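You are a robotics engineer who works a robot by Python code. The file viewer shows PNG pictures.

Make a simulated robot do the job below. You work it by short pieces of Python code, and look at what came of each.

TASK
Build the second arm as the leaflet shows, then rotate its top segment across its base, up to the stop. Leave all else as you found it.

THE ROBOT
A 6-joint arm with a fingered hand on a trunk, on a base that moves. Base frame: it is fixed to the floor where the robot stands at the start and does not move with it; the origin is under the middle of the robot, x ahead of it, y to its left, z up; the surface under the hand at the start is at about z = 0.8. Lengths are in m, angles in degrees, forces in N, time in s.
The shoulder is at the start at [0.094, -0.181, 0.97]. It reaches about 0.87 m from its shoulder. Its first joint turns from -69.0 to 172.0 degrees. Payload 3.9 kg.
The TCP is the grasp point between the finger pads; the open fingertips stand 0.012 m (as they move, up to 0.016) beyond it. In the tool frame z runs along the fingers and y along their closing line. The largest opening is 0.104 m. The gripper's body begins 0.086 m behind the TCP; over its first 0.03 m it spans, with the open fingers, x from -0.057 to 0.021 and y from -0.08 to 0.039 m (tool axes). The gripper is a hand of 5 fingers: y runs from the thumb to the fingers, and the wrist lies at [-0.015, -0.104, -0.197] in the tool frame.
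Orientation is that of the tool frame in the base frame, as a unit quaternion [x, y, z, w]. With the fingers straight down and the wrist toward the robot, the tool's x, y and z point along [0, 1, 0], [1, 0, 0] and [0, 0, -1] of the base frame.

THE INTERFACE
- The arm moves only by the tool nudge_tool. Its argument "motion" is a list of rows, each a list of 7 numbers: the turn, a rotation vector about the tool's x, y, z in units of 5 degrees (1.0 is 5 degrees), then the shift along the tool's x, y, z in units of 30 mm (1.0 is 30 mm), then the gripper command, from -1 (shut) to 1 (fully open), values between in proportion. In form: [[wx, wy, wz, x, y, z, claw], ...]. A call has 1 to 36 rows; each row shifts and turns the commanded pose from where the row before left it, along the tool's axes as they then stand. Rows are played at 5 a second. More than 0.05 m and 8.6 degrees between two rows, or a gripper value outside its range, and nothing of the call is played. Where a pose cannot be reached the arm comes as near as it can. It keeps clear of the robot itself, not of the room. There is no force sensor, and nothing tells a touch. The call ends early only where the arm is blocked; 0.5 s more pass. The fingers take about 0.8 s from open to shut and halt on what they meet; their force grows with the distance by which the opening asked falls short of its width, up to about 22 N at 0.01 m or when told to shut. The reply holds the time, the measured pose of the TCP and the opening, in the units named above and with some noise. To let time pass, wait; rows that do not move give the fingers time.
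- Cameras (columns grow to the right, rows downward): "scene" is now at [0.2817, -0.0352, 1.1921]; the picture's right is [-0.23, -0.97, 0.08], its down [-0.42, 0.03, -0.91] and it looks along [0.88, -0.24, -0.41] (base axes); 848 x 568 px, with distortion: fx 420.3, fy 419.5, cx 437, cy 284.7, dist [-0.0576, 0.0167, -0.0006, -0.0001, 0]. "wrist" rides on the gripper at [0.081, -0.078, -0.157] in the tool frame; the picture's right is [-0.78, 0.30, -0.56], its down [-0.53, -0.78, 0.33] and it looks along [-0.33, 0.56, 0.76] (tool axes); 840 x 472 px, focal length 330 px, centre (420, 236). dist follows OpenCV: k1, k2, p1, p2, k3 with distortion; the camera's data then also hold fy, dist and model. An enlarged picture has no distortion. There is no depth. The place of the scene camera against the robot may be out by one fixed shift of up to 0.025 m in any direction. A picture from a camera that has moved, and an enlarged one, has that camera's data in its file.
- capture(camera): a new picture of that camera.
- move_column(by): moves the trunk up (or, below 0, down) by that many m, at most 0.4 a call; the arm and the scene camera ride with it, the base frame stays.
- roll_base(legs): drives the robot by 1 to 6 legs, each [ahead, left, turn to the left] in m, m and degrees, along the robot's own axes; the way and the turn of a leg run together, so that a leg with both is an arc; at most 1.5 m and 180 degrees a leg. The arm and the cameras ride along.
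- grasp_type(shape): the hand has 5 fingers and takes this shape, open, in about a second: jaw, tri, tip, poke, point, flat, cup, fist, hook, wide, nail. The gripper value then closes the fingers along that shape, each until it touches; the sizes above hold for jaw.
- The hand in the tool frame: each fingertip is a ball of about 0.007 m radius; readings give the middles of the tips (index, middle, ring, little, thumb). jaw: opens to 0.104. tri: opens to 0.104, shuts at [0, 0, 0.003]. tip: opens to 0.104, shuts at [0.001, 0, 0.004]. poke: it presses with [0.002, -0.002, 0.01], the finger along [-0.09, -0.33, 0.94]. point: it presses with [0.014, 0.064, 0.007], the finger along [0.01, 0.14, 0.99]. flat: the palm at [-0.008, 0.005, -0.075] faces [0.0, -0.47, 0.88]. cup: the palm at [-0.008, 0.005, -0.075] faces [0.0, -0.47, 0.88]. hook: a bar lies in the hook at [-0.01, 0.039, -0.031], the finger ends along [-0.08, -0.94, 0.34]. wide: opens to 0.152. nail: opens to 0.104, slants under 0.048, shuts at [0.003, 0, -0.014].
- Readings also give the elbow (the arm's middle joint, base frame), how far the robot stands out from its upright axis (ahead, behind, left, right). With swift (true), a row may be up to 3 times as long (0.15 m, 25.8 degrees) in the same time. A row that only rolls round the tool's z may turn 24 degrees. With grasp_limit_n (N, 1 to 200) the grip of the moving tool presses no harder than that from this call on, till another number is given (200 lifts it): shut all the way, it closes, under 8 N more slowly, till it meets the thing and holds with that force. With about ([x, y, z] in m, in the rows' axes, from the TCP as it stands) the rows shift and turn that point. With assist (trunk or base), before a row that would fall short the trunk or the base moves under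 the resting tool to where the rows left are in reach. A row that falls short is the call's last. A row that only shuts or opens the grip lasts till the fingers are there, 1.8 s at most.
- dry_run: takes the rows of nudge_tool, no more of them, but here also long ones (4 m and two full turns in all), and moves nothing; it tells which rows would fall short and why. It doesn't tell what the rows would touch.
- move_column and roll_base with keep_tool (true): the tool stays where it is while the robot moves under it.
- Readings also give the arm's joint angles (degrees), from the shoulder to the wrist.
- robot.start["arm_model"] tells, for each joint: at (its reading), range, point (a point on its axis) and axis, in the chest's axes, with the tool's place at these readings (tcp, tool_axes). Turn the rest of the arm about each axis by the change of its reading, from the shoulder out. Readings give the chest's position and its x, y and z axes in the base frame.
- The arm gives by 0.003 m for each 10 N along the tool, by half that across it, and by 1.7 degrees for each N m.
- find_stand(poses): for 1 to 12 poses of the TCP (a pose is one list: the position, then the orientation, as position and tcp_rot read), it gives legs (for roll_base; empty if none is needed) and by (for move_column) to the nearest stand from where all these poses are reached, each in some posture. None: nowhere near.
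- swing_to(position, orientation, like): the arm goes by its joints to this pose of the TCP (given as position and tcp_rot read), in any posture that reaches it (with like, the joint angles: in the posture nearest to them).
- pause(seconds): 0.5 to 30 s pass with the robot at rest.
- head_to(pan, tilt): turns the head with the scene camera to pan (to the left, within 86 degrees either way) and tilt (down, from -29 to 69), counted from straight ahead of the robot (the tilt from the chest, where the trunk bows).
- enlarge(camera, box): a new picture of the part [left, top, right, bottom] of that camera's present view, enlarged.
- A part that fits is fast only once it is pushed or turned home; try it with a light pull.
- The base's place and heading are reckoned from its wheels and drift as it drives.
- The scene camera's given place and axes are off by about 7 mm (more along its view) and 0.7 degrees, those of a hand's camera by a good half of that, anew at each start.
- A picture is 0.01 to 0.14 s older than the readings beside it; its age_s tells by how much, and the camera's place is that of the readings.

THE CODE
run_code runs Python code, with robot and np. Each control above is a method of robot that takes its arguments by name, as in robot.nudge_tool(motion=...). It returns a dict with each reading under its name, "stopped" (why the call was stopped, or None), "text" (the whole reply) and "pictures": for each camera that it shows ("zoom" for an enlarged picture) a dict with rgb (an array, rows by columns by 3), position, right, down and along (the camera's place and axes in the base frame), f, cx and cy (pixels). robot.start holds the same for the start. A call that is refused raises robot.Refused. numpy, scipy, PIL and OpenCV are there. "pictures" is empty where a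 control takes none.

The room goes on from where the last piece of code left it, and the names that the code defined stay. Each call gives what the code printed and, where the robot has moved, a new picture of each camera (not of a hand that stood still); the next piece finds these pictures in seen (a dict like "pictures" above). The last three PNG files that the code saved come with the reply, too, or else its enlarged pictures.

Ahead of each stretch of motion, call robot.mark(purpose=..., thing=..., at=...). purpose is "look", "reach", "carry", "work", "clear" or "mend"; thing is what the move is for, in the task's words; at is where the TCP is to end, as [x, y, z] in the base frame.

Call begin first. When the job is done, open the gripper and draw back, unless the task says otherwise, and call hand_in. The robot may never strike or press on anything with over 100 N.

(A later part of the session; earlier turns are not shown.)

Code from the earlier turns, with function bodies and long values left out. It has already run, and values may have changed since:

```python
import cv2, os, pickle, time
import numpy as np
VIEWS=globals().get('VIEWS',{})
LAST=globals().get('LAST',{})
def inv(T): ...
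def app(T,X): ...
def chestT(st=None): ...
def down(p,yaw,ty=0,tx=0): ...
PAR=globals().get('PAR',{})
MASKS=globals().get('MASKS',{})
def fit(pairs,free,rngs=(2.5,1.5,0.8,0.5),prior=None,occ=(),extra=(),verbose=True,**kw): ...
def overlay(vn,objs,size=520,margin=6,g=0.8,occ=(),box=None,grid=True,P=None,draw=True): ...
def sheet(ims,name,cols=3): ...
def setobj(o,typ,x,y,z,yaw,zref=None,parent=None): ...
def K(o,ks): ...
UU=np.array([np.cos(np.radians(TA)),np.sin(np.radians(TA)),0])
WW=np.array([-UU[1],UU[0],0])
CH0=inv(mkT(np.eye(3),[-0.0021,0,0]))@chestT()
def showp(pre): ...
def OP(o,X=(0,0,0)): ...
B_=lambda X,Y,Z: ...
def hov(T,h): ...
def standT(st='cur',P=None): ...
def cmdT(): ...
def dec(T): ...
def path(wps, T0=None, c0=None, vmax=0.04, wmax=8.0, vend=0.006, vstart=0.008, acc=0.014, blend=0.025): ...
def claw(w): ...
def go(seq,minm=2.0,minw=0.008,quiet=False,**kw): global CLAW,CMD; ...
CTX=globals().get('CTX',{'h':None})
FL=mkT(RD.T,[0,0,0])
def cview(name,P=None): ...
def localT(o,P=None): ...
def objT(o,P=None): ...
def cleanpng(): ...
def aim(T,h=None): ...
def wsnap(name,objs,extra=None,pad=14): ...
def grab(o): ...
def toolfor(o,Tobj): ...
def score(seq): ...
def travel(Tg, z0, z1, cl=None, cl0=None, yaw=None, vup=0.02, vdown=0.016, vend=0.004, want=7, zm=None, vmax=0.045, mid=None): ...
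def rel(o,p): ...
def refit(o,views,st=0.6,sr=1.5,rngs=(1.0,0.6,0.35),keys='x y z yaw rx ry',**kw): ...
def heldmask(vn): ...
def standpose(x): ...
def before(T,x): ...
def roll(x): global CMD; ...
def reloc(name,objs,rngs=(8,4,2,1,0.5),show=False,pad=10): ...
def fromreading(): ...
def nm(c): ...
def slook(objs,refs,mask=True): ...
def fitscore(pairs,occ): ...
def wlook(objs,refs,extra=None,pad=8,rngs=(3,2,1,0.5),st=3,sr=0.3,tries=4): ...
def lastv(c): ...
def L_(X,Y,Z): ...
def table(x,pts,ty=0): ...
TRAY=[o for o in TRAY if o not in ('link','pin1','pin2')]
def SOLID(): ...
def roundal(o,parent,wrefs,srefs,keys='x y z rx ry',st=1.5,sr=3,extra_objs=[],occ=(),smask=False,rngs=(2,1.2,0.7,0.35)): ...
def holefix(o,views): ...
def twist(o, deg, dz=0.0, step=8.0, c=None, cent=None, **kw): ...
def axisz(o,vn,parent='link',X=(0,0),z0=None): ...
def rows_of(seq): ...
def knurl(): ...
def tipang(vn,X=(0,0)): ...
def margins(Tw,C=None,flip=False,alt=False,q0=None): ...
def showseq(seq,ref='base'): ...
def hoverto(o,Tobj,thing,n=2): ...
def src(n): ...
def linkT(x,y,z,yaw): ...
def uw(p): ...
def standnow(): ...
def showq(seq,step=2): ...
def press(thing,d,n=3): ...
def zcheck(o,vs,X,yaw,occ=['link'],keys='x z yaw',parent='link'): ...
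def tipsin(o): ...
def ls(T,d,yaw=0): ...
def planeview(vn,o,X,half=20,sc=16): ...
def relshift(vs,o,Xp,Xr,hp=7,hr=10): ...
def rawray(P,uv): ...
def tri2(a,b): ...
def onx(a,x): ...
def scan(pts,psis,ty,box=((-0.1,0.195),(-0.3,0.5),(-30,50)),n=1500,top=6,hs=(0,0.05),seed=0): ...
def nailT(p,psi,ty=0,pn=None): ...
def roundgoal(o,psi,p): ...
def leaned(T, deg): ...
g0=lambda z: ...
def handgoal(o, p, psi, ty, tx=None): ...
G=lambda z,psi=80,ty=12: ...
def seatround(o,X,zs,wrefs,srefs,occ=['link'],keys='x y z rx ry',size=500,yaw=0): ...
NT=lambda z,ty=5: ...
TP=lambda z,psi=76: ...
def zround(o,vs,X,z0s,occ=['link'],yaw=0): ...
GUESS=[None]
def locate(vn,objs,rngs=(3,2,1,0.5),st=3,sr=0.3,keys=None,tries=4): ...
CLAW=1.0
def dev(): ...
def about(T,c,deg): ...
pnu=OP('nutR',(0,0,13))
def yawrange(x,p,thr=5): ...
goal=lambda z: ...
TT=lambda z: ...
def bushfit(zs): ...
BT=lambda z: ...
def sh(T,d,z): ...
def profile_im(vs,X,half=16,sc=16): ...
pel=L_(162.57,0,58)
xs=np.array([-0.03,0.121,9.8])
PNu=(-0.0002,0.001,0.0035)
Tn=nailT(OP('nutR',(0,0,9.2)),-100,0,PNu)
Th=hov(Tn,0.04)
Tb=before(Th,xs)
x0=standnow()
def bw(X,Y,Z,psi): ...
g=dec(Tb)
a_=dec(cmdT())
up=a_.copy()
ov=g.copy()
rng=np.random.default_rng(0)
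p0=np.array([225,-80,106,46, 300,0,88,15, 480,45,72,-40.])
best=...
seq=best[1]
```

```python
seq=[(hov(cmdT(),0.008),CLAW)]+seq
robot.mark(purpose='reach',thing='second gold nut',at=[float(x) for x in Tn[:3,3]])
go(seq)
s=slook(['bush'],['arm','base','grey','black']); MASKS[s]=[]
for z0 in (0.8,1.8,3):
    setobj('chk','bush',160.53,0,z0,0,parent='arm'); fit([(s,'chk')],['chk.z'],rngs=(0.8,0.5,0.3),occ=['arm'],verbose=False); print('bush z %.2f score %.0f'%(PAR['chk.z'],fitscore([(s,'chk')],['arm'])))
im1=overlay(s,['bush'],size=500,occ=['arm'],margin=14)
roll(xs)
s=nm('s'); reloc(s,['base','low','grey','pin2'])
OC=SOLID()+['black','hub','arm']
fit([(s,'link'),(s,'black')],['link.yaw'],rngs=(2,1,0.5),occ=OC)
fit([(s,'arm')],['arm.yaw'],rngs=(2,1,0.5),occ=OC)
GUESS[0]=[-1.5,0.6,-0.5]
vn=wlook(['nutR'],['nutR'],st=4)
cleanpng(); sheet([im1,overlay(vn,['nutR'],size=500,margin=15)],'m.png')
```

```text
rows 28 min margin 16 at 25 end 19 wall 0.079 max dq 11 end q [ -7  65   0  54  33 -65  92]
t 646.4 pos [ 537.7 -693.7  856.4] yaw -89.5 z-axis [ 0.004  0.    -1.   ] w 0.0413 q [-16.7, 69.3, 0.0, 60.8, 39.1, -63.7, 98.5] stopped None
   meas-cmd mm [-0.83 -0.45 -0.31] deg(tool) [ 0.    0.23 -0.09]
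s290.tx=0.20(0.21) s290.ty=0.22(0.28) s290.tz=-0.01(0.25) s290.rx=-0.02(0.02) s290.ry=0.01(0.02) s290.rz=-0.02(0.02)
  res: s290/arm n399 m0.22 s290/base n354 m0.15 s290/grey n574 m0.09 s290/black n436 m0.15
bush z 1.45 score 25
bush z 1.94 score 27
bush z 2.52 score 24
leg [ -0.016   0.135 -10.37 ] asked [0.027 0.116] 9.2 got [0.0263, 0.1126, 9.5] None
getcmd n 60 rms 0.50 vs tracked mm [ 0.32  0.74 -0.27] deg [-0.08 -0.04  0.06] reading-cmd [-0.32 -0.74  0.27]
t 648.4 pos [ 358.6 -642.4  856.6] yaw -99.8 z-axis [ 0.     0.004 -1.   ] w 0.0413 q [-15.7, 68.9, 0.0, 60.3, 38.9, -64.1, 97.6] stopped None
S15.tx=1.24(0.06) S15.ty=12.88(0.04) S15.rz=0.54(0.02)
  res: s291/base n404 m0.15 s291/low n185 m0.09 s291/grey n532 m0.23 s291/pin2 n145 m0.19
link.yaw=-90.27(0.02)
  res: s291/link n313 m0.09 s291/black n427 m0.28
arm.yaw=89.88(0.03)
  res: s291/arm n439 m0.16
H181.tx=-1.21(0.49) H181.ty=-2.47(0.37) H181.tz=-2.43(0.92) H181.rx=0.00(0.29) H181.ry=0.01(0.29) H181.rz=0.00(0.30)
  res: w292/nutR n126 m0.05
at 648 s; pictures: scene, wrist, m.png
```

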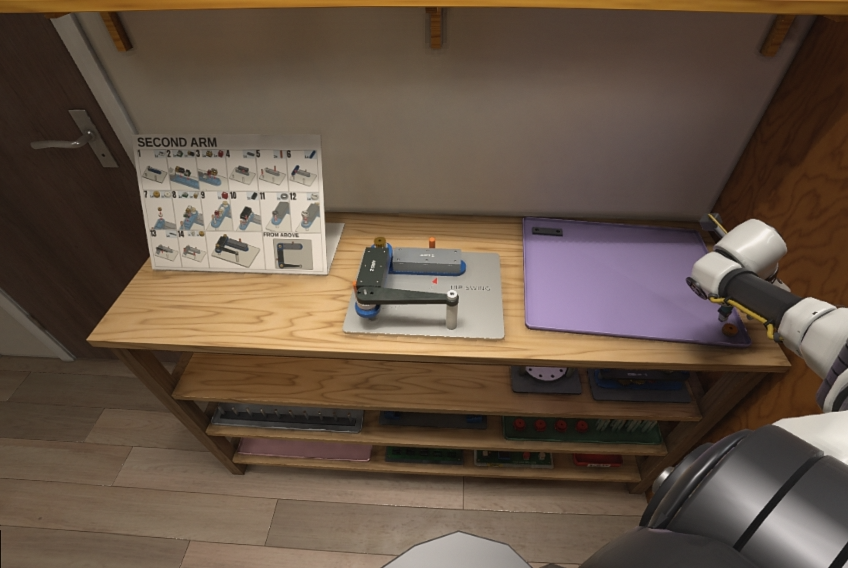

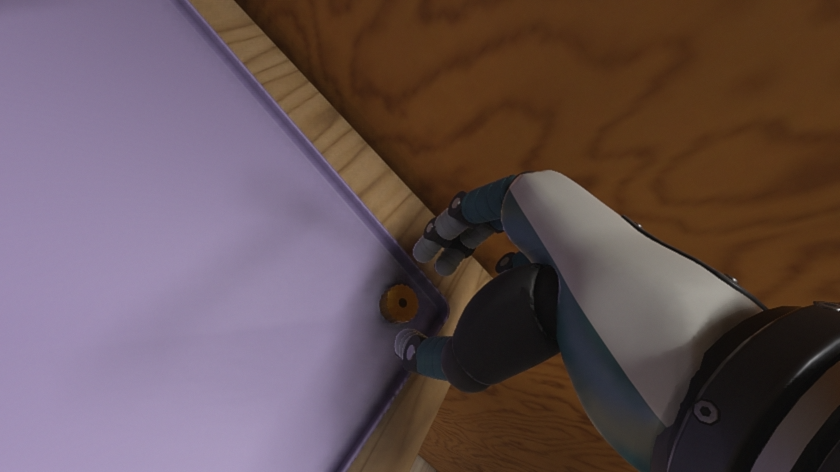

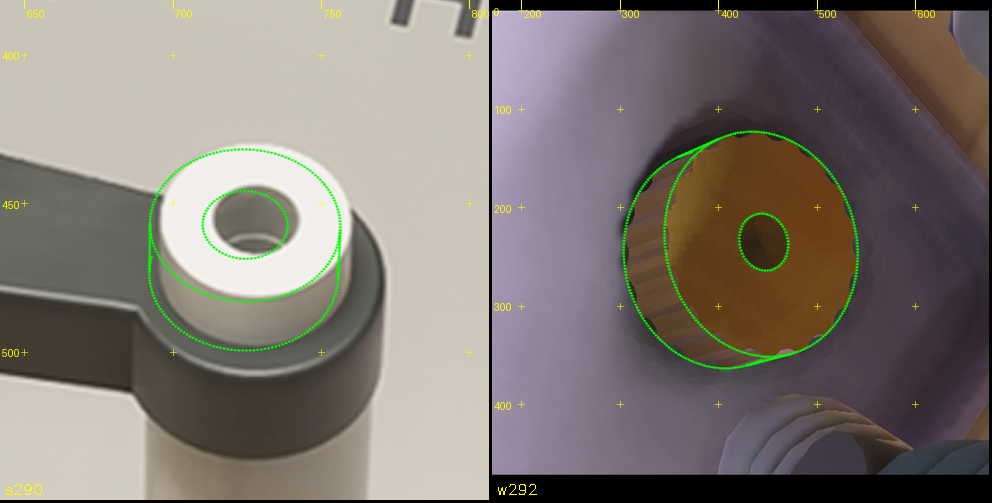

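```python
s='s290'; cview(s); ks=K(s,'tx ty tz rx ry rz')
fit([(s,o) for o in('arm','base','grey','black','link')],ks+['link.yaw','arm.yaw'],prior={k:(0,0.5 if k[-2]=='t' else 0.05) for k in ks},rngs=(1.5,0.8,0.4),occ=OC+['bush'])
for v in ('s290','s291'):
  cview(v)
  for z0 in (0.8,1.8,3):
    setobj('chk','bush',160.53,0,z0,0,parent='arm'); fit([(v,'chk')],['chk.z','chk.x'],rngs=(0.8,0.5,0.3),occ=['arm'],verbose=False); print(v,'bush z %.2f x %.2f score %.0f'%(PAR['chk.z'],PAR['chk.x'],fitscore([(v,'chk')],['arm'])))
cview(s); im1=overlay(s,['bush','arm'],size=1400,occ=['arm','bush'],margin=8)
cleanpng(); sheet([im1],'m.png')
P=seen['wrist']; S_=standT(); c=OP('nutR',(0,0,0))
for uv in [(370,222),(410,267),(440,300),(410,370),(380,410),(432,338)]:
    o,d=rawray(P,uv); o=app(S_,o); d=S_[:3,:3]@d; X=o+d*(0.8125-o[2])/d[2]+np.array([-1.2,-2.5,0])*1e-3; print(uv,'u,w rel nut',((X-c)@UU*1e3).round(1),((X-c)@WW*1e3).round(1))
cview(vn)
```

```text
s290.tx=0.64(0.24) s290.ty=-0.10(0.30) s290.tz=-0.49(0.28) s290.rx=-0.02(0.02) s290.ry=-0.00(0.02) s290.rz=-0.02(0.02) link.yaw=-90.24(0.03) arm.yaw=89.78(0.05)
  res: s290/arm n405 m0.10 s290/base n331 m0.10 s290/grey n576 m0.08 s290/black n426 m0.11 s290/link n333 m0.14
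s290 bush z 1.46 x 160.57 score 134
s290 bush z 1.46 x 160.57 score 134
s290 bush z 1.46 x 160.57 score 134
s291 bush z 1.74 x 160.68 score 133
s291 bush z 1.74 x 160.68 score 133
s291 bush z 1.74 x 160.68 score 133
(370, 222) u,w rel nut 48.2 -37.1
(410, 267) u,w rel nut 3.4 -35.0
(440, 300) u,w rel nut -31.5 -33.9
(410, 370) u,w rel nut -39.7 22.2
(380, 410) u,w rel nut -36.0 53.0
(432, 338) u,w rel nut -41.8 -6.1
at 648 s; pictures: m.png
```

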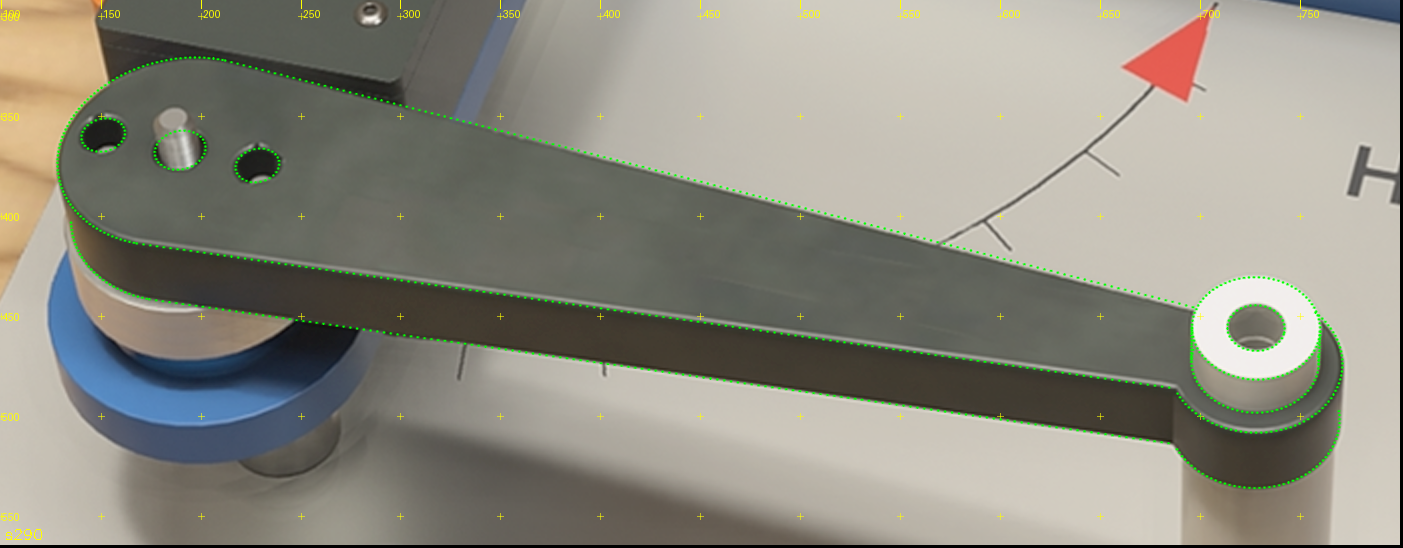

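```python
PAR['bush.z']=1.5
Tn=nailT(OP('nutR',(0,0,9.6)),-100,0,PNu); Tg=aim(Tn)
robot.mark(purpose='reach',thing='second gold nut',at=[float(x) for x in Tg[:3,3]])
w=0.033
go(path([(hov(Tg,0.025),claw(w),0.012),(hov(Tg,0.009),claw(w),0.009)],vmax=0.014,vend=0.004,blend=0.008))
vn=wlook(['nutR'],['nutR'],st=2); tipsin('nutR'); showp(CTX['h']+'.')
print(np.round(np.array(LAST['fingertips'])*1e3,1).tolist())
cleanpng(); sheet([overlay(vn,['nutR'],size=600,margin=18)],'m.png'); cview(vn)
```

```text
rows 4 min margin 19 at 0 end 21 wall 0.050 max dq 7 end q [ -3  60   0  49  29 -62  90]
t 649.7 pos [ 353.8 -644.5  827.6] yaw -99.8 z-axis [ 0.     0.004 -1.   ] w 0.0346 q [-7.6, 62.6, 0.0, 53.1, 31.8, -62.5, 92.6] stopped None
   meas-cmd mm [-1.03 -0.15 -0.94] deg(tool) [ 0.23 -0.03 -0.21]
H182.tx=-1.56(0.42) H182.ty=-2.27(0.28) H182.tz=-2.56(0.74) H182.rx=0.01(0.29) H182.ry=0.01(0.29) H182.rz=0.00(0.30)
  res: w293/nutR n120 m0.05
[[4.4, -24.6, 17.9], [-13.3, -21.3, 18.1], [4.3, 26.0, 18.5]]
H182.tx=-1.6 H182.ty=-2.3 H182.tz=-2.6 H182.rx=0.0 H182.ry=0.0 H182.rz=0.0
[[8.8, 24.6, 4.1], [-9.2, 24.4, 3.9], [-25.0, -6.9, -55.3], [-36.4, -8.5, -62.5], [-0.1, -25.2, 3.5]]
at 650 s; pictures: scene, wrist, m.png
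```

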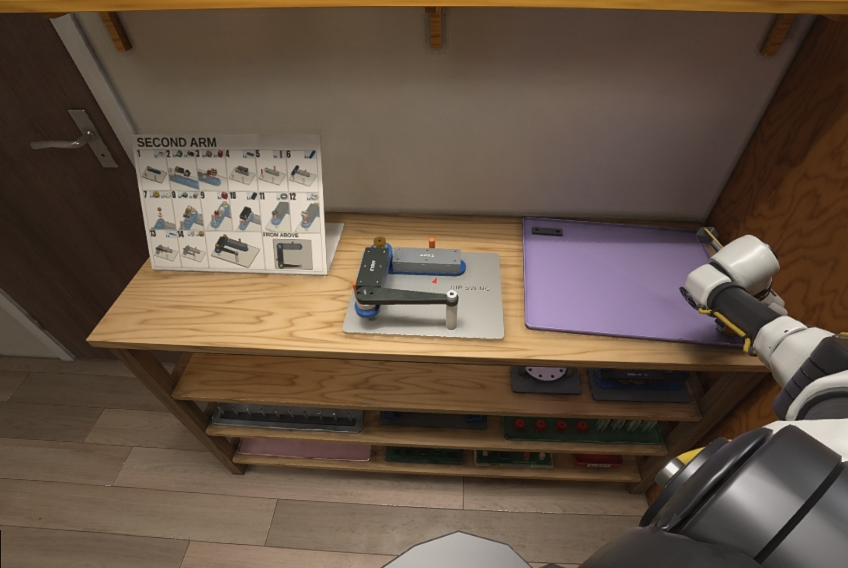

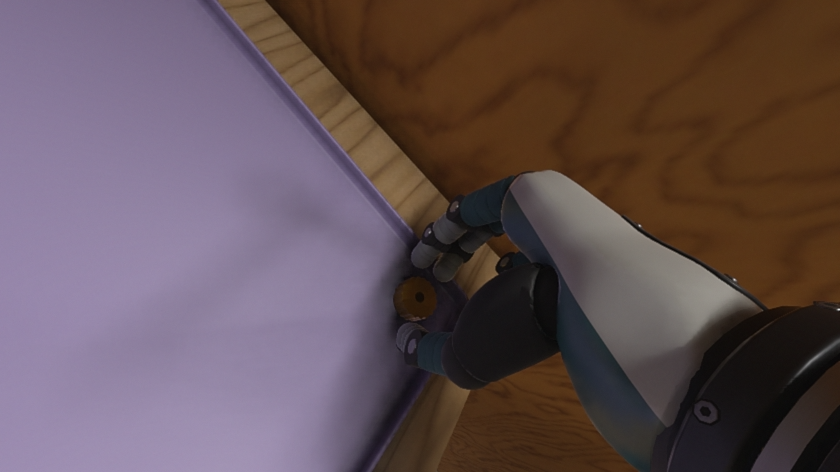

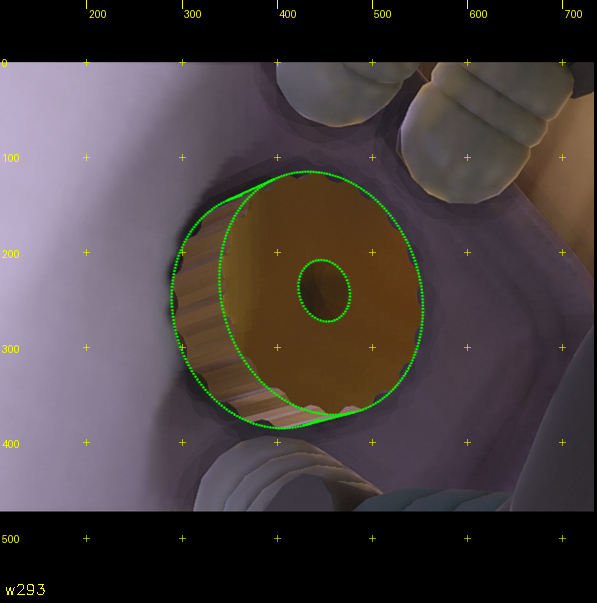

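```python
T0=cmdT(); Tg=hov(T0,-0.0084)
go([(hov(T0,-0.003),claw(w)),(hov(T0,-0.007),claw(w)),(Tg,claw(w)),(Tg,-1.0)],grasp_limit_n=15)
print(LAST['width'],np.round(np.array(LAST['fingertips'])*1e3,1).tolist())
hprev=CTX['h']; fromreading(); vn=wsnap(nm('w'),['nutR']); heldmask(vn); h=VIEWS[vn]['halt']
for k in ('tx','ty','tz','rx','ry','rz'): PAR[h+'.'+k]=PAR[hprev+'.'+k]
cview(vn); refit('nutR',[vn],st=1.5,sr=3,rngs=(3,2,1,0.5,0.35),keys='x y z rx ry'); cview(vn); tipsin('nutR')
im=overlay(vn,['nutR'],size=600,margin=15); cview(vn); grab('nutR'); TRAY.remove('nutR')
cleanpng(); sheet([im],'m.png')
pel=lambda z:L_(162.57,0,z)
goal=lambda z,psi=95:roundgoal('nutR',psi,pel(z))
Tg=toolfor('nutR',goal(57)); Tg[:3,3]-=np.array([1.0,-1.5,-0.5])*1e-3; print(dec(Tg).round(3))
seq=travel(Tg,0.86,0.934,yaw=95,zm=0.92,want=12,vmax=0.042)
showseq(seq); print(score(seq)); print(len(seq),robot.dry_run(motion=rows_of(seq[:36]))['text'][:150])
```

```text
rows 4 min margin 21 at 3 end 21 wall 0.050 max dq 6 end q [  0  59   0  47  27 -61  89]
t 652.1 pos [ 354.2 -645.4  819.7] yaw -99.8 z-axis [ 0.     0.004 -1.   ] w 0.0176 q [-4.2, 60.5, 0.0, 49.9, 29.2, -61.6, 90.7] stopped None
   meas-cmd mm [-0.62 -1.04 -0.44] deg(tool) [ 0.23 -0.03 -0.21]
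0.0176 [[9.6, 13.1, 4.5], [-9.0, 14.5, 3.9], [-25.5, -6.6, -59.5], [-35.2, -7.2, -65.8], [0.5, -17.4, 2.8]]
nutR.x=353.15(0.66) nutR.y=-645.39(0.58) nutR.z=-0.93(0.97) nutR.rx=-0.84(1.59) nutR.ry=-0.83(1.32)
  res: w294/nutR n79 m0.11
[[7.4, -15.9, 9.7], [-11.1, -14.1, 10.6], [3.8, 15.7, 11.9]]
nutR.x=-1.1 nutR.y=-0.3 nutR.z=-14.5 nutR.yaw=100.0 nutR.rx=1.0 nutR.ry=-0.7
[ 0.646  0.006  0.924 95.     0.691 -0.975]
bend [ 0.093 -0.174  0.    -7.558]
[709, -149, 25]-100 [707, -147, 44]-99 [694, -139, 54]-94 [674, -127, 59]-87 [653, -113, 64]-79 [632, -100, 70]-71 [611, -87, 75]-63 [590, -73, 80]-55 [568, -60, 86]-47 [547, -47, 91]-39 [526, -34, 96]-31 [505, -20, 102]-23 [484, -7, 107]-15 [456, -5, 110]-7 [421, -16, 112]1 [385, -29, 113]9 [349, -42, 114]17 [313, -54, 115]25 [277, -67, 116]33 [241, -79, 117]41 [205, -92, 118]49 [170, -105, 119]57 [134, -117, 120]65 [98, -130, 121]73 [63, -142, 122]80 [34, -152, 123]87 [13, -160, 123]91 [-1, -165, 121]95 [-3, -165, 114]95
(np.float64(11.992335452676919), np.float64(0.05016124440638287), np.float64(14.327990129098623))
29 every row is in reach
fingertips at the last pose, as now bent (base frame): [[0.637, 0.005, 0.919], [0.655, 0.008, 0.92], [0.672, -0.012, 0.984], [0.
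at 652 s; pictures: scene, wrist, m.png
```

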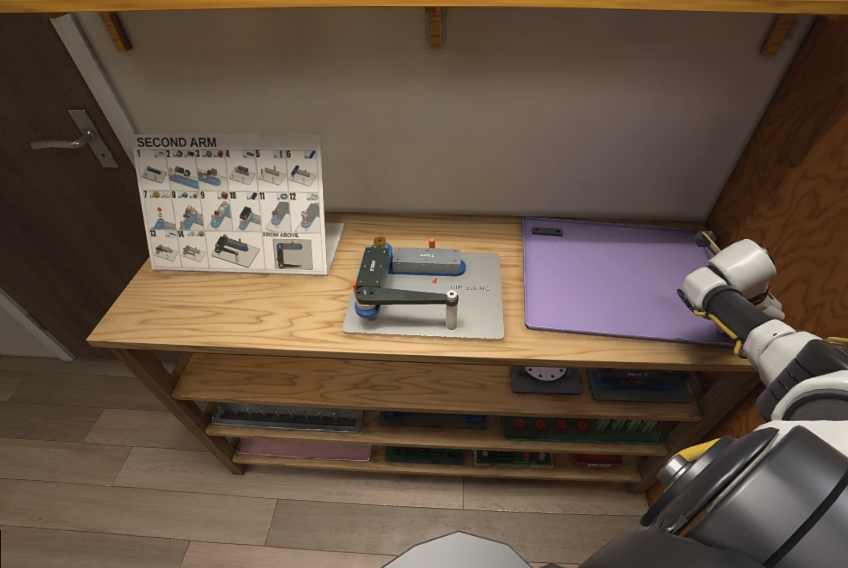

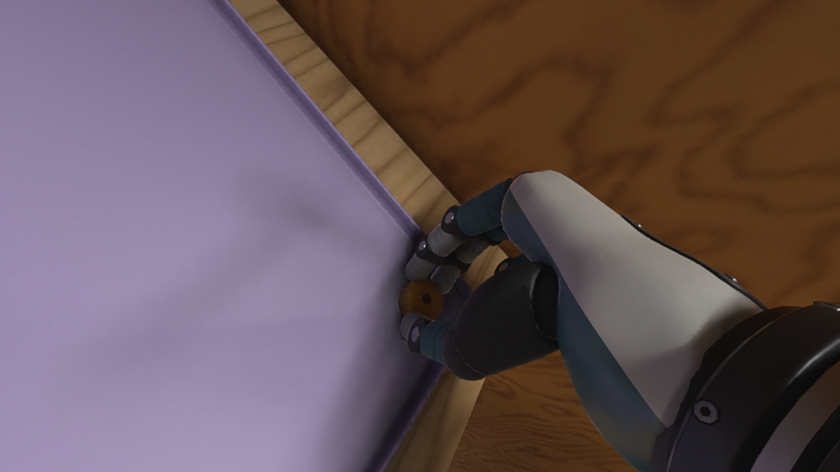

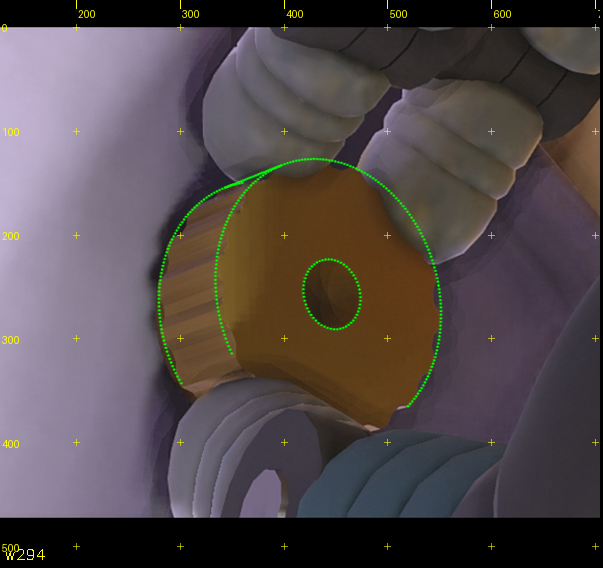

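```python
Ts=[seq[i][0] for i in (2,8,13,18,23,27)]+[down(pel(57),ps) for ps in (100,70,40,10,-20,-50,-70,-85,-95,-100)]+[down(pel(66),ps) for ps in (-100,-90,-60,-30,0,40,80,100)]
t=robot.dry_run(motion=rows_of([(T,CLAW) for T in Ts]))['text']; print(t[:400])
if t.startswith('every'):
    robot.mark(purpose='carry',thing='second gold nut',at=[float(x) for x in Tg[:3,3]])
    go(seq); GUESS[0]=[1,-1.5,-0.5]
    R9=['link','black','base','arm','hub']
    ims=roundal('nutR','link',R9,['arm','base','grey','black','link'],occ=['link'],st=1.5,sr=3)
    showp(CTX['h']+'.'); showp('nutR.'); tipsin('nutR')
    cleanpng(); sheet(ims+[overlay(lastv('w'),R9,size=700,occ=OC+['nutR'])],'m.png'); cview(lastv('w'))
```

```text
every row is in reach
fingertips at the last pose, as now bent (base frame): [[0.638, 0.001, 0.914], [0.655, 0.006, 0.914], [0.675, -0.013, 0.978], [0.685, -0.012, 0.985], [0.652, -0.028, 0.915]]
rows 29 min margin 12 at 26 end 13 wall 0.050 max dq 14 end q [  55   10    0   50   43 -102  -83]
t 659.2 pos [646.2   4.5 924.7] yaw 95.1 z-axis [ 0.018 -0.005 -1.   ] w 0.0164 q [53.9, 10.1, 0.0, 53.2, 43.9, -103.1, -81.8] stopped None
   meas-cmd mm [ 0.52 -1.55  0.87] deg(tool) [-0.31 -0.04 -0.11]
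H184.tx=1.75(0.08) H184.ty=-3.42(0.13) H184.tz=-0.72(0.17) H184.rx=0.49(0.12) H184.ry=0.27(0.06) H184.rz=0.23(0.04)
  res: w295/link n249 m0.09 w295/black n260 m0.04 w295/base n45 m0.21 w295/arm n209 m0.03 w295/hub n72 m0.14
s296.tx=0.25(0.26) s296.ty=-0.25(0.30) s296.tz=-0.56(0.33) s296.rx=0.01(0.02) s296.ry=0.01(0.02) s296.rz=-0.00(0.02)
  res: s296/arm n312 m0.19 s296/base n193 m0.15 s296/grey n249 m0.21 s296/black n318 m0.22 s296/link n482 m0.17
nutR.x=-0.81(0.22) nutR.y=-1.40(0.23) nutR.z=-16.55(0.22) nutR.rx=1.54(0.79) nutR.ry=1.24(1.04)
  res: w295/nutR n82 m0.16 s296/nutR n109 m0.14
nutR in link: xyz [160.38   0.46  54.73] yaw 40.85 lean x 0.05 y -1.62 deg
H184.tx=1.7 H184.ty=-3.4 H184.tz=-0.7 H184.rx=0.5 H184.ry=0.3 H184.rz=0.2
nutR.x=-0.8 nutR.y=-1.4 nutR.z=-16.5 nutR.yaw=100.0 nutR.rx=1.5 nutR.ry=1.2
[[7.7, -14.4, 12.1], [-9.8, -13.5, 13.2], [5.2, 16.2, 13.3]]
at 659 s; pictures: scene, wrist, m.png
```

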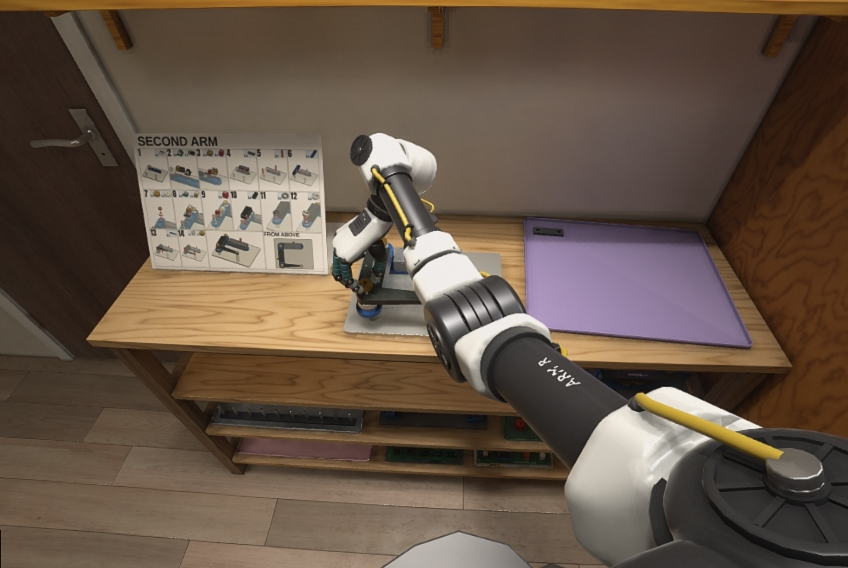

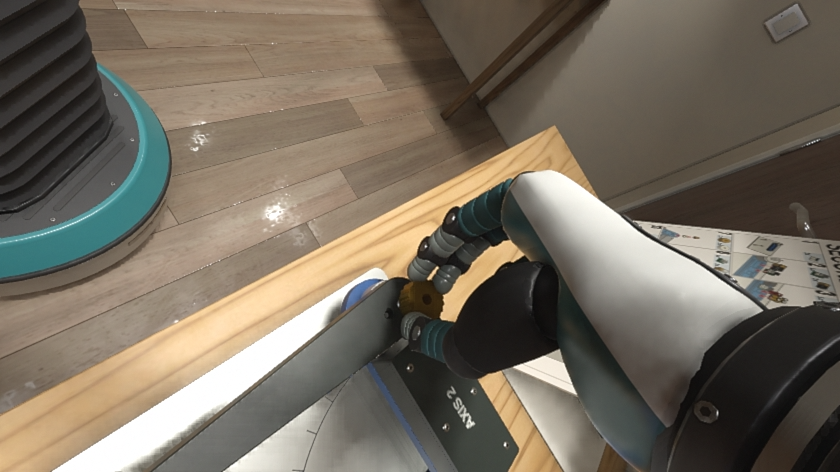

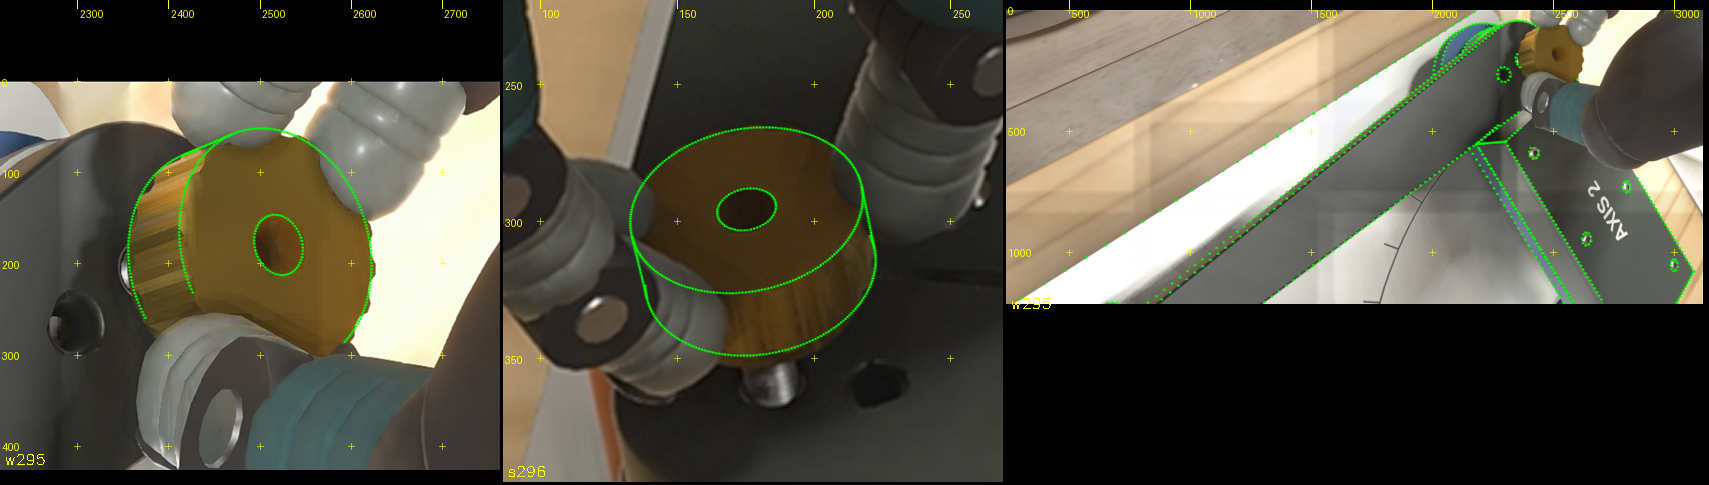

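```python
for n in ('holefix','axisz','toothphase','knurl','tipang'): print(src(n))
hoverto('nutR',goal(53.2),'second gold nut')
ims=roundal('nutR','link',R9,['arm','base','grey','black','link'],occ=['link'],st=0.6,sr=1.5,rngs=(1,0.6,0.35))
showp(CTX['h']+'.'); showp('nutR.'); tipsin('nutR')
cleanpng(); sheet(ims,'m.png')
```

```text
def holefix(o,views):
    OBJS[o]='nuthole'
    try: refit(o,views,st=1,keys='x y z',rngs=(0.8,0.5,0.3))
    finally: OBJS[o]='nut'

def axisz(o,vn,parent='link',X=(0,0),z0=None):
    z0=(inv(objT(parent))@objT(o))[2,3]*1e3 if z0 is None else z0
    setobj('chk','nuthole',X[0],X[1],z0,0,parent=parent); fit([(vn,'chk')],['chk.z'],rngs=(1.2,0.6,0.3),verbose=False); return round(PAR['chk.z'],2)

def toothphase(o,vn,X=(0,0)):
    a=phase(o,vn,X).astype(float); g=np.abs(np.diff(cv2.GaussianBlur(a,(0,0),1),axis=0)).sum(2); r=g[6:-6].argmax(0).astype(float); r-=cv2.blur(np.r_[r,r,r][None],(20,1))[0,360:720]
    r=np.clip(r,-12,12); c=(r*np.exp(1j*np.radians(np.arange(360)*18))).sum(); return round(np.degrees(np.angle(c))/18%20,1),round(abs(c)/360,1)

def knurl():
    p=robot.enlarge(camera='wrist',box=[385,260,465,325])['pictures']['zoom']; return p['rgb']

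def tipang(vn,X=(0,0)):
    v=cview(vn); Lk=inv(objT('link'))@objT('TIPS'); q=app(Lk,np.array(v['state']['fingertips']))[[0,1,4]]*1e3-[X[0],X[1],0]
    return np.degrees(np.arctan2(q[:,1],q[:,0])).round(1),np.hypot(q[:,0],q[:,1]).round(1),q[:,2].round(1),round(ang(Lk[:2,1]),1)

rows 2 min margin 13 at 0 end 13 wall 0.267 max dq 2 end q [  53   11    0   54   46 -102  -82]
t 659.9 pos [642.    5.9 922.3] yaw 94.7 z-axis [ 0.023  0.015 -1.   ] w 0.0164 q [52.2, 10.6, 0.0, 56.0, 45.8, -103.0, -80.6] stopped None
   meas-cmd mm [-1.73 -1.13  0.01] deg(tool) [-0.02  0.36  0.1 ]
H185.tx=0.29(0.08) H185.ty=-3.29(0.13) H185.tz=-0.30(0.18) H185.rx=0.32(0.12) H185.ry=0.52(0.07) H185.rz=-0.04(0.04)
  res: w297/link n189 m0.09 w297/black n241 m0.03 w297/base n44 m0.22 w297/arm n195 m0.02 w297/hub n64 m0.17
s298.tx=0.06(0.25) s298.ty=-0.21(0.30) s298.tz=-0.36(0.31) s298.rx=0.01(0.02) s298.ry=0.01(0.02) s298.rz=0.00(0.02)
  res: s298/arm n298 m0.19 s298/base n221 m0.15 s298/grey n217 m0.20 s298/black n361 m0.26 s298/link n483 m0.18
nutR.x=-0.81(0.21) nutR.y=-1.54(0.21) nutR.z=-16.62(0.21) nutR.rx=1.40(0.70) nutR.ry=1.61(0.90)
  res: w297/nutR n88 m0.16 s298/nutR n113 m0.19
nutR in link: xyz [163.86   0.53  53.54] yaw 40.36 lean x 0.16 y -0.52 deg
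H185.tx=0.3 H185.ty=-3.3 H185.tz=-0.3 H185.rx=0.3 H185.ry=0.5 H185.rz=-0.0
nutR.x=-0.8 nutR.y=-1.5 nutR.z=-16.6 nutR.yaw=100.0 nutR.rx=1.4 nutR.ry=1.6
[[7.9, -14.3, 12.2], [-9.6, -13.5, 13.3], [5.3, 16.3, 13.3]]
at 660 s; pictures: scene, wrist, m.png
```

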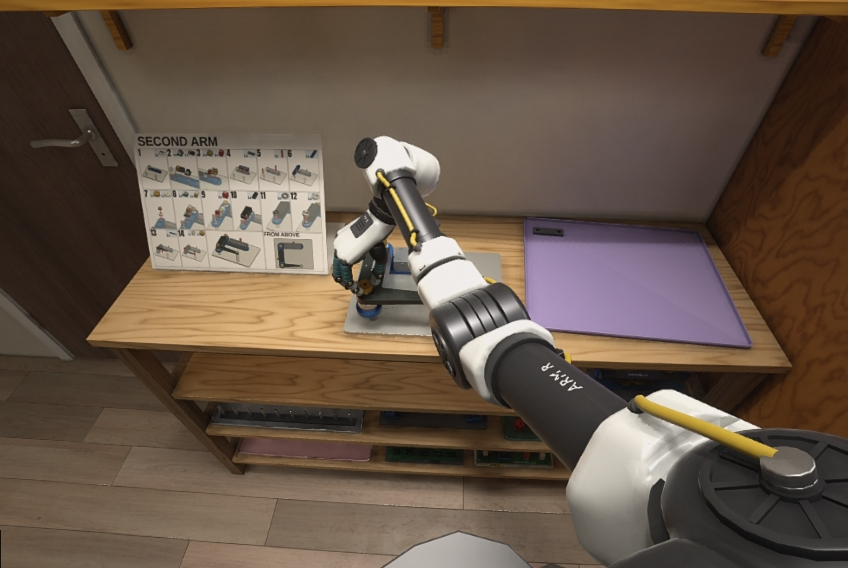

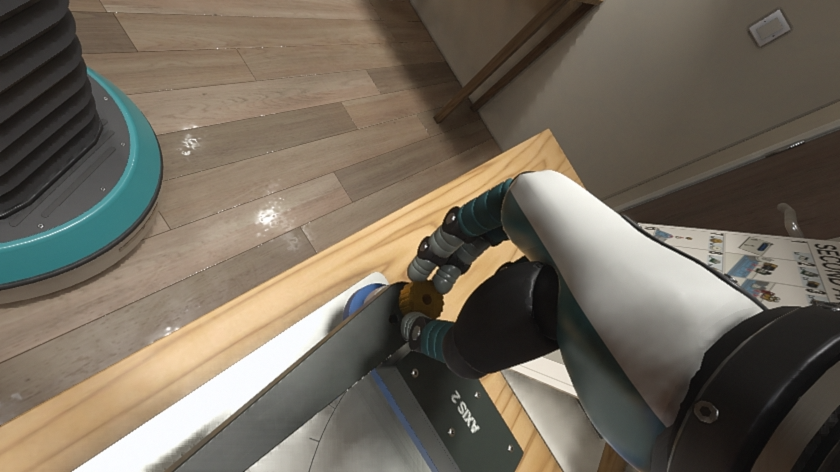

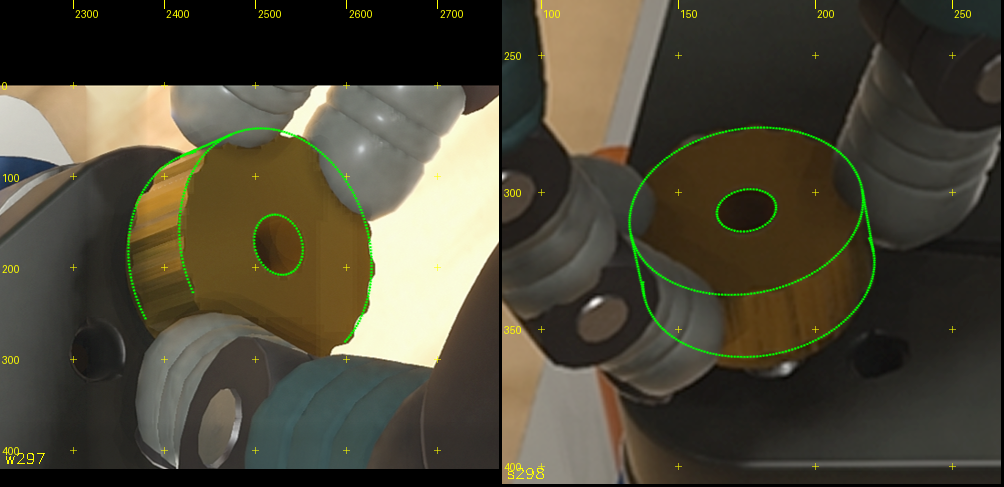

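```python
vs=[lastv('w'),'s298']; holefix('nutR',vs); cview(vs[0]); Tr=rel('nutR','link')
e=np.array([162.57,0,52.2])-Tr[:3,3]*1e3; e[:2]*=0.7; print(e)
T1=ls(cmdT(),e); robot.mark(purpose='carry',thing='second gold nut',at=[float(x) for x in T1[:3,3]])
go([(T1,CLAW)])
def nutal():
    vn=wlook(['nutR'],R9,pad=8,tries=1); heldmask(vn); s=slook(['nutR'],['arm','base','grey','black','link']); MASKS[s]=[]; cview(vn)
    holefix('nutR',[vn,s]); cview(vn); Tr=rel('nutR','link'); ims=[overlay(v,['nutR'],size=500,margin=12,occ=['link']) for v in (vn,s)]; cview(vn); cleanpng(); sheet(ims,'m.png'); return Tr
Tr=nutal()
```

```text
nutR.x=-0.81(0.13) nutR.y=-1.62(0.27) nutR.z=-16.70(0.32)
  res: w297/nutR n25 m0.09 s298/nutR n25 m0.05
nutR in link: xyz [163.79   0.49  53.46] yaw 40.36 lean x 0.16 y -0.52 deg
[-0.8517 -0.3408 -1.2604]
rows 1 min margin 13 at 0 end 13 wall 0.266 max dq 3 end q [  53   10    0   53   45 -102  -82]
t 660.4 pos [643.    6.4 921.5] yaw 94.7 z-axis [ 0.023  0.015 -1.   ] w 0.0164 q [52.5, 10.6, 0.0, 55.1, 45.7, -102.7, -81.1] stopped None
   meas-cmd mm [-1.65 -0.56  0.47] deg(tool) [-0.02  0.36  0.1 ]
H186.tx=0.55(0.08) H186.ty=-3.13(0.12) H186.tz=-0.59(0.18) H186.rx=0.33(0.12) H186.ry=0.50(0.07) H186.rz=0.00(0.04)
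  res: w299/link n180 m0.10 w299/black n243 m0.03 w299/base n44 m0.20 w299/arm n191 m0.02 w299/hub n55 m0.18
s300.tx=0.16(0.26) s300.ty=-0.20(0.30) s300.tz=-0.42(0.31) s300.rx=0.01(0.02) s300.ry=0.02(0.02) s300.rz=0.00(0.02)
  res: s300/arm n310 m0.19 s300/base n206 m0.14 s300/grey n228 m0.22 s300/black n381 m0.26 s300/link n489 m0.18
nutR.x=-0.85(0.13) nutR.y=-1.62(0.27) nutR.z=-16.72(0.32)
  res: w299/nutR n24 m0.08 s300/nutR n25 m0.05
nutR in link: xyz [162.75  -0.09  51.9 ] yaw 40.40 lean x 0.17 y -0.50 deg
at 660 s; pictures: scene, wrist, m.png
```

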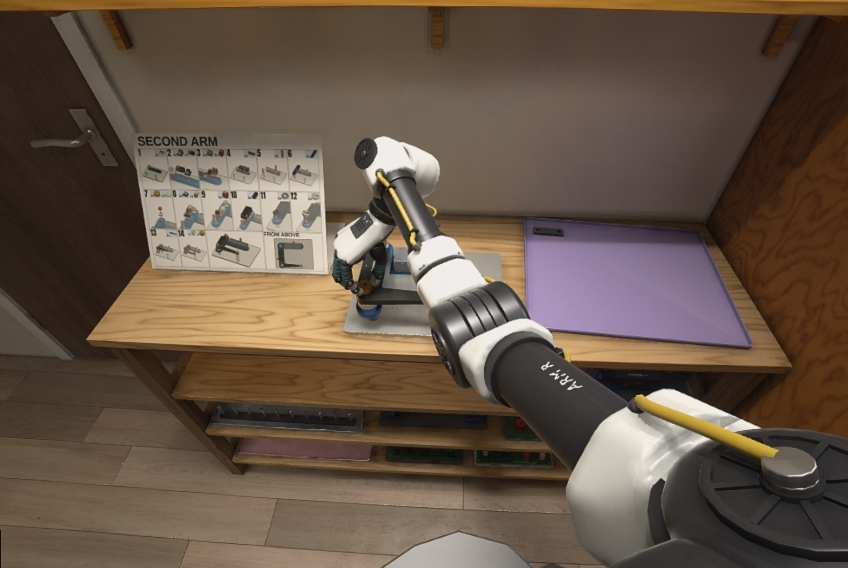

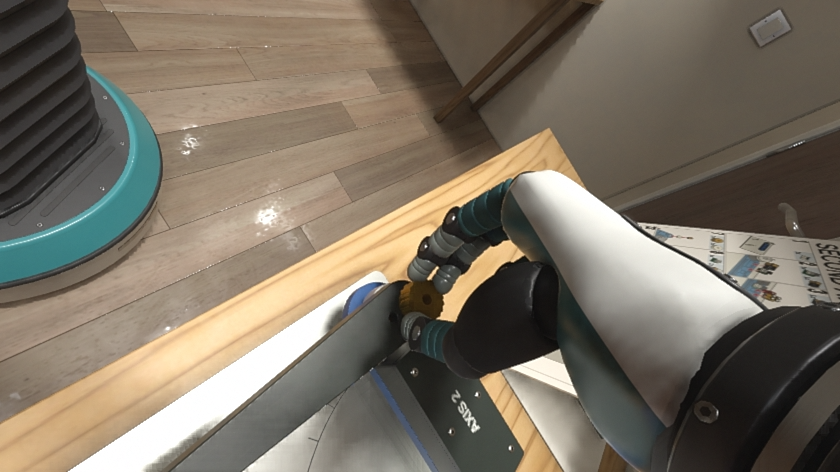

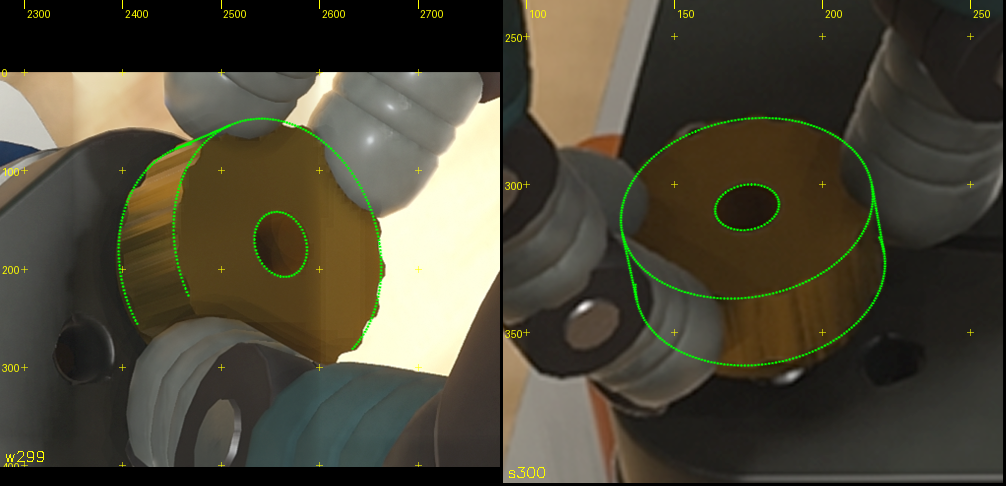

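```python
T0=cmdT(); robot.mark(purpose='work',thing='second gold nut',at=[float(x) for x in hov(T0,-0.0062)[:3,3]])
go([(ls(T0,(-0.1,0.05,-z)),CLAW) for z in (1,2.3,3.7,5.1,6.2)])
Tr=nutal(); showp(CTX['h']+'.'); tipsin('nutR')
```

```text
rows 5 min margin 13 at 0 end 14 wall 0.266 max dq 2 end q [  53   10    0   52   45 -101  -83]
t 661.7 pos [645.1   6.1 916.5] yaw 94.6 z-axis [ 0.027  0.015 -1.   ] w 0.0163 q [52.7, 10.5, 0.0, 53.8, 45.4, -101.8, -81.9] stopped None
   meas-cmd mm [ 0.39 -0.75  1.67] deg(tool) [-0.01  0.13  0.22]
H187.tx=0.91(0.08) H187.ty=-3.23(0.12) H187.tz=0.70(0.18) H187.rx=0.28(0.13) H187.ry=0.33(0.07) H187.rz=0.22(0.04)
  res: w301/link n182 m0.08 w301/black n234 m0.02 w301/base n35 m0.19 w301/arm n180 m0.02 w301/hub n45 m0.12
s302.tx=0.35(0.25) s302.ty=-0.98(0.31) s302.tz=-0.51(0.31) s302.rx=-0.00(0.02) s302.ry=-0.02(0.02) s302.rz=-0.06(0.02)
  res: s302/arm n308 m0.19 s302/base n211 m0.16 s302/grey n244 m0.24 s302/black n350 m0.24 s302/link n508 m0.22
nutR.x=-0.70(0.14) nutR.y=-1.99(0.31) nutR.z=-16.29(0.35)
  res: w301/nutR n25 m0.12 s302/nutR n25 m0.02
nutR in link: xyz [161.99  -0.42  47.43] yaw 40.61 lean x 0.34 y -0.46 deg
H187.tx=0.9 H187.ty=-3.2 H187.tz=0.7 H187.rx=0.3 H187.ry=0.3 H187.rz=0.2
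[[8.3, -14.3, 11.9], [-9.2, -13.5, 13.0], [5.7, 16.3, 13.0]]
at 662 s; pictures: scene, wrist, m.png
```

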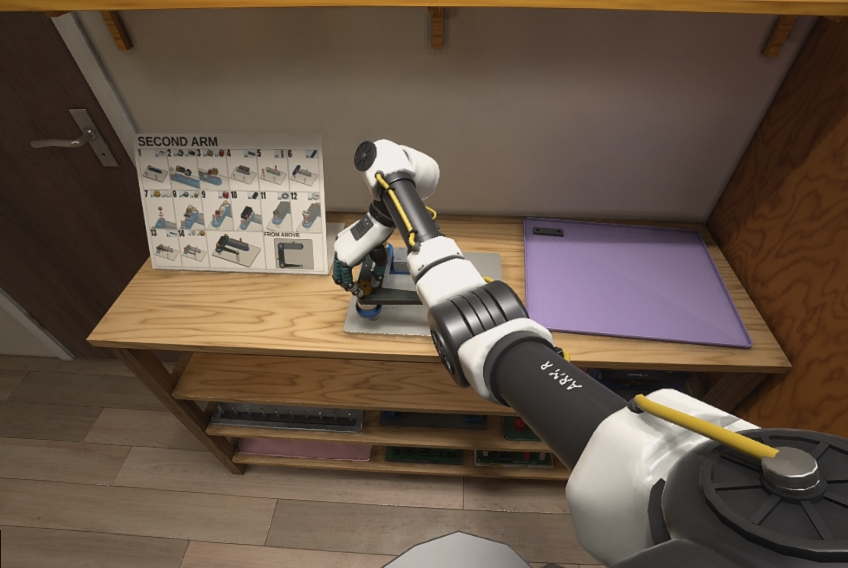

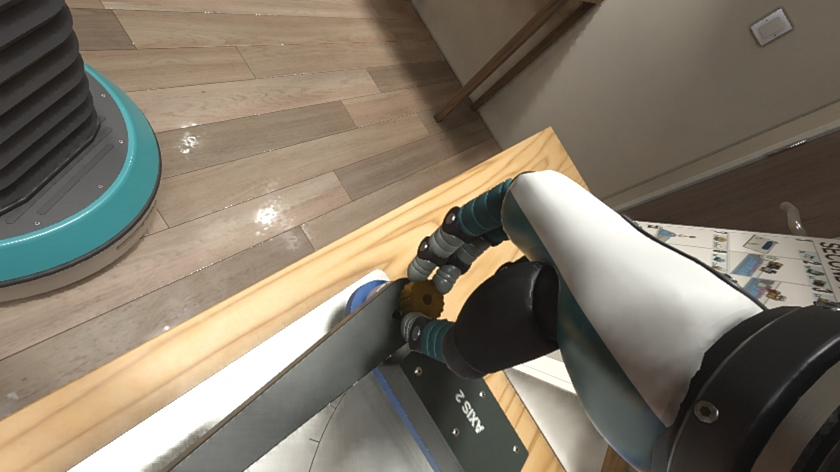

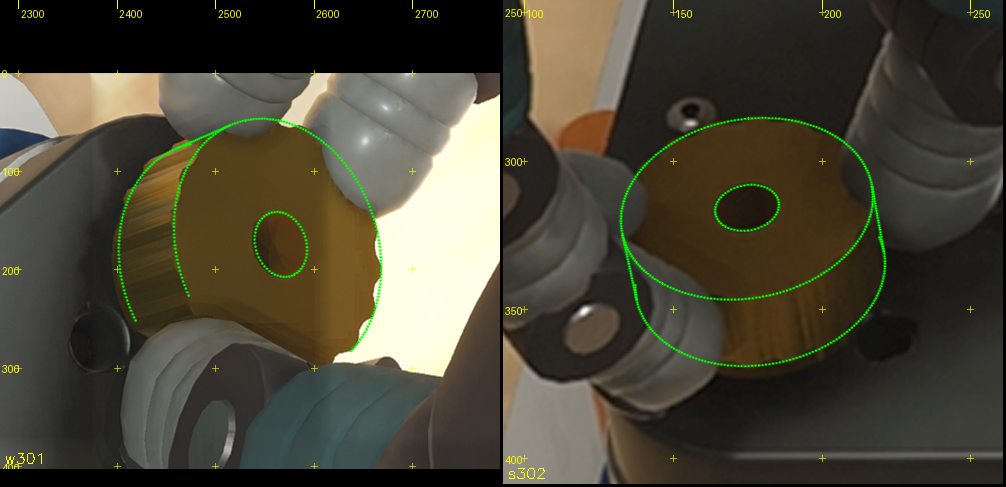

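```python
X=(162.57,0)
print('z before',axisz('nutR',lastv('w'),X=X,z0=47.3)); cview(lastv('w'))
robot.mark(purpose='work',thing='second gold nut',at=[float(x) for x in cmdT()[:3,3]])
p=app(cmdT()@FL@localT('nutR'),np.array([0,0,0.009])); print((p-cmdT()[:3,3])*1e3, (pel(56)-p)*1e3)
k0=knurl(); twist(None,-187,dz=-0.7,step=8.5,cent=p); k1=knurl()
print(LAST['width'],np.round(np.array(LAST['fingertips'])*1e3,1).tolist())
def nutstate(z0,show=True):
    vn=wlook(['nutR'],['link','black','arm','hub'],pad=10,tries=2); heldmask(vn); h=CTX['h']
    z=axisz('nutR',vn,X=X,z0=z0); cview(vn); setobj('nutR','nut',X[0],X[1],z,0,parent='link')
    print('nut z',z,'tips',[np.round(a,1).tolist() for a in tipang(vn,X)])
    if show:
        ims=[overlay(vn,['nutR'],size=450,margin=12),overlay(vn,['link','black','arm','base','pin1'],size=600,occ=OC+['nutR'])]; cview(vn); cleanpng(); sheet(ims,'m.png')
    return z
z=nutstate(46.8)
sheet([cv2.resize(k,(630,354)) for k in (k0,k1)],'a.png',cols=2)
```

```text
z before 48.02
[ 2.4541 -0.1509 -7.2304] [ 0.1864 -3.4048  0.2511]
rows 22 min margin 7 at 17 end 8 wall 0.280 max dq 10 end q [  59  -11    0   27  -40 -101  109]
t 666.5 pos [649.    3.9 916.2] yaw -92.4 z-axis [-0.028 -0.014 -1.   ] w 0.0163 q [58.0, -10.9, 0.0, 29.5, -41.0, -102.1, 108.7] stopped None
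   meas-cmd mm [-0.57 -2.32  2.07] deg(tool) [-0.11  0.18  0.21]
0.0163 [[8.4, 12.3, 4.5], [-8.6, 15.2, 2.7], [-25.9, -4.2, -66.4], [-36.8, -5.1, -70.1], [-0.6, -20.0, 2.8]]
H188.tx=-0.10(0.10) H188.ty=-4.05(0.09) H188.tz=0.51(0.16) H188.rx=-0.39(0.09) H188.ry=0.01(0.09) H188.rz=0.03(0.04)
  res: w303/link n372 m0.12 w303/black n425 m0.04 w303/arm n120 m0.12 w303/hub n114 m0.15
nut z 47.19 tips [[151.3, 91.7, -71.0], [17.0, 17.5, 19.0], [58.3, 60.7, 59.6], 113.5]
at 667 s; pictures: scene, wrist, m.png, a.png
```

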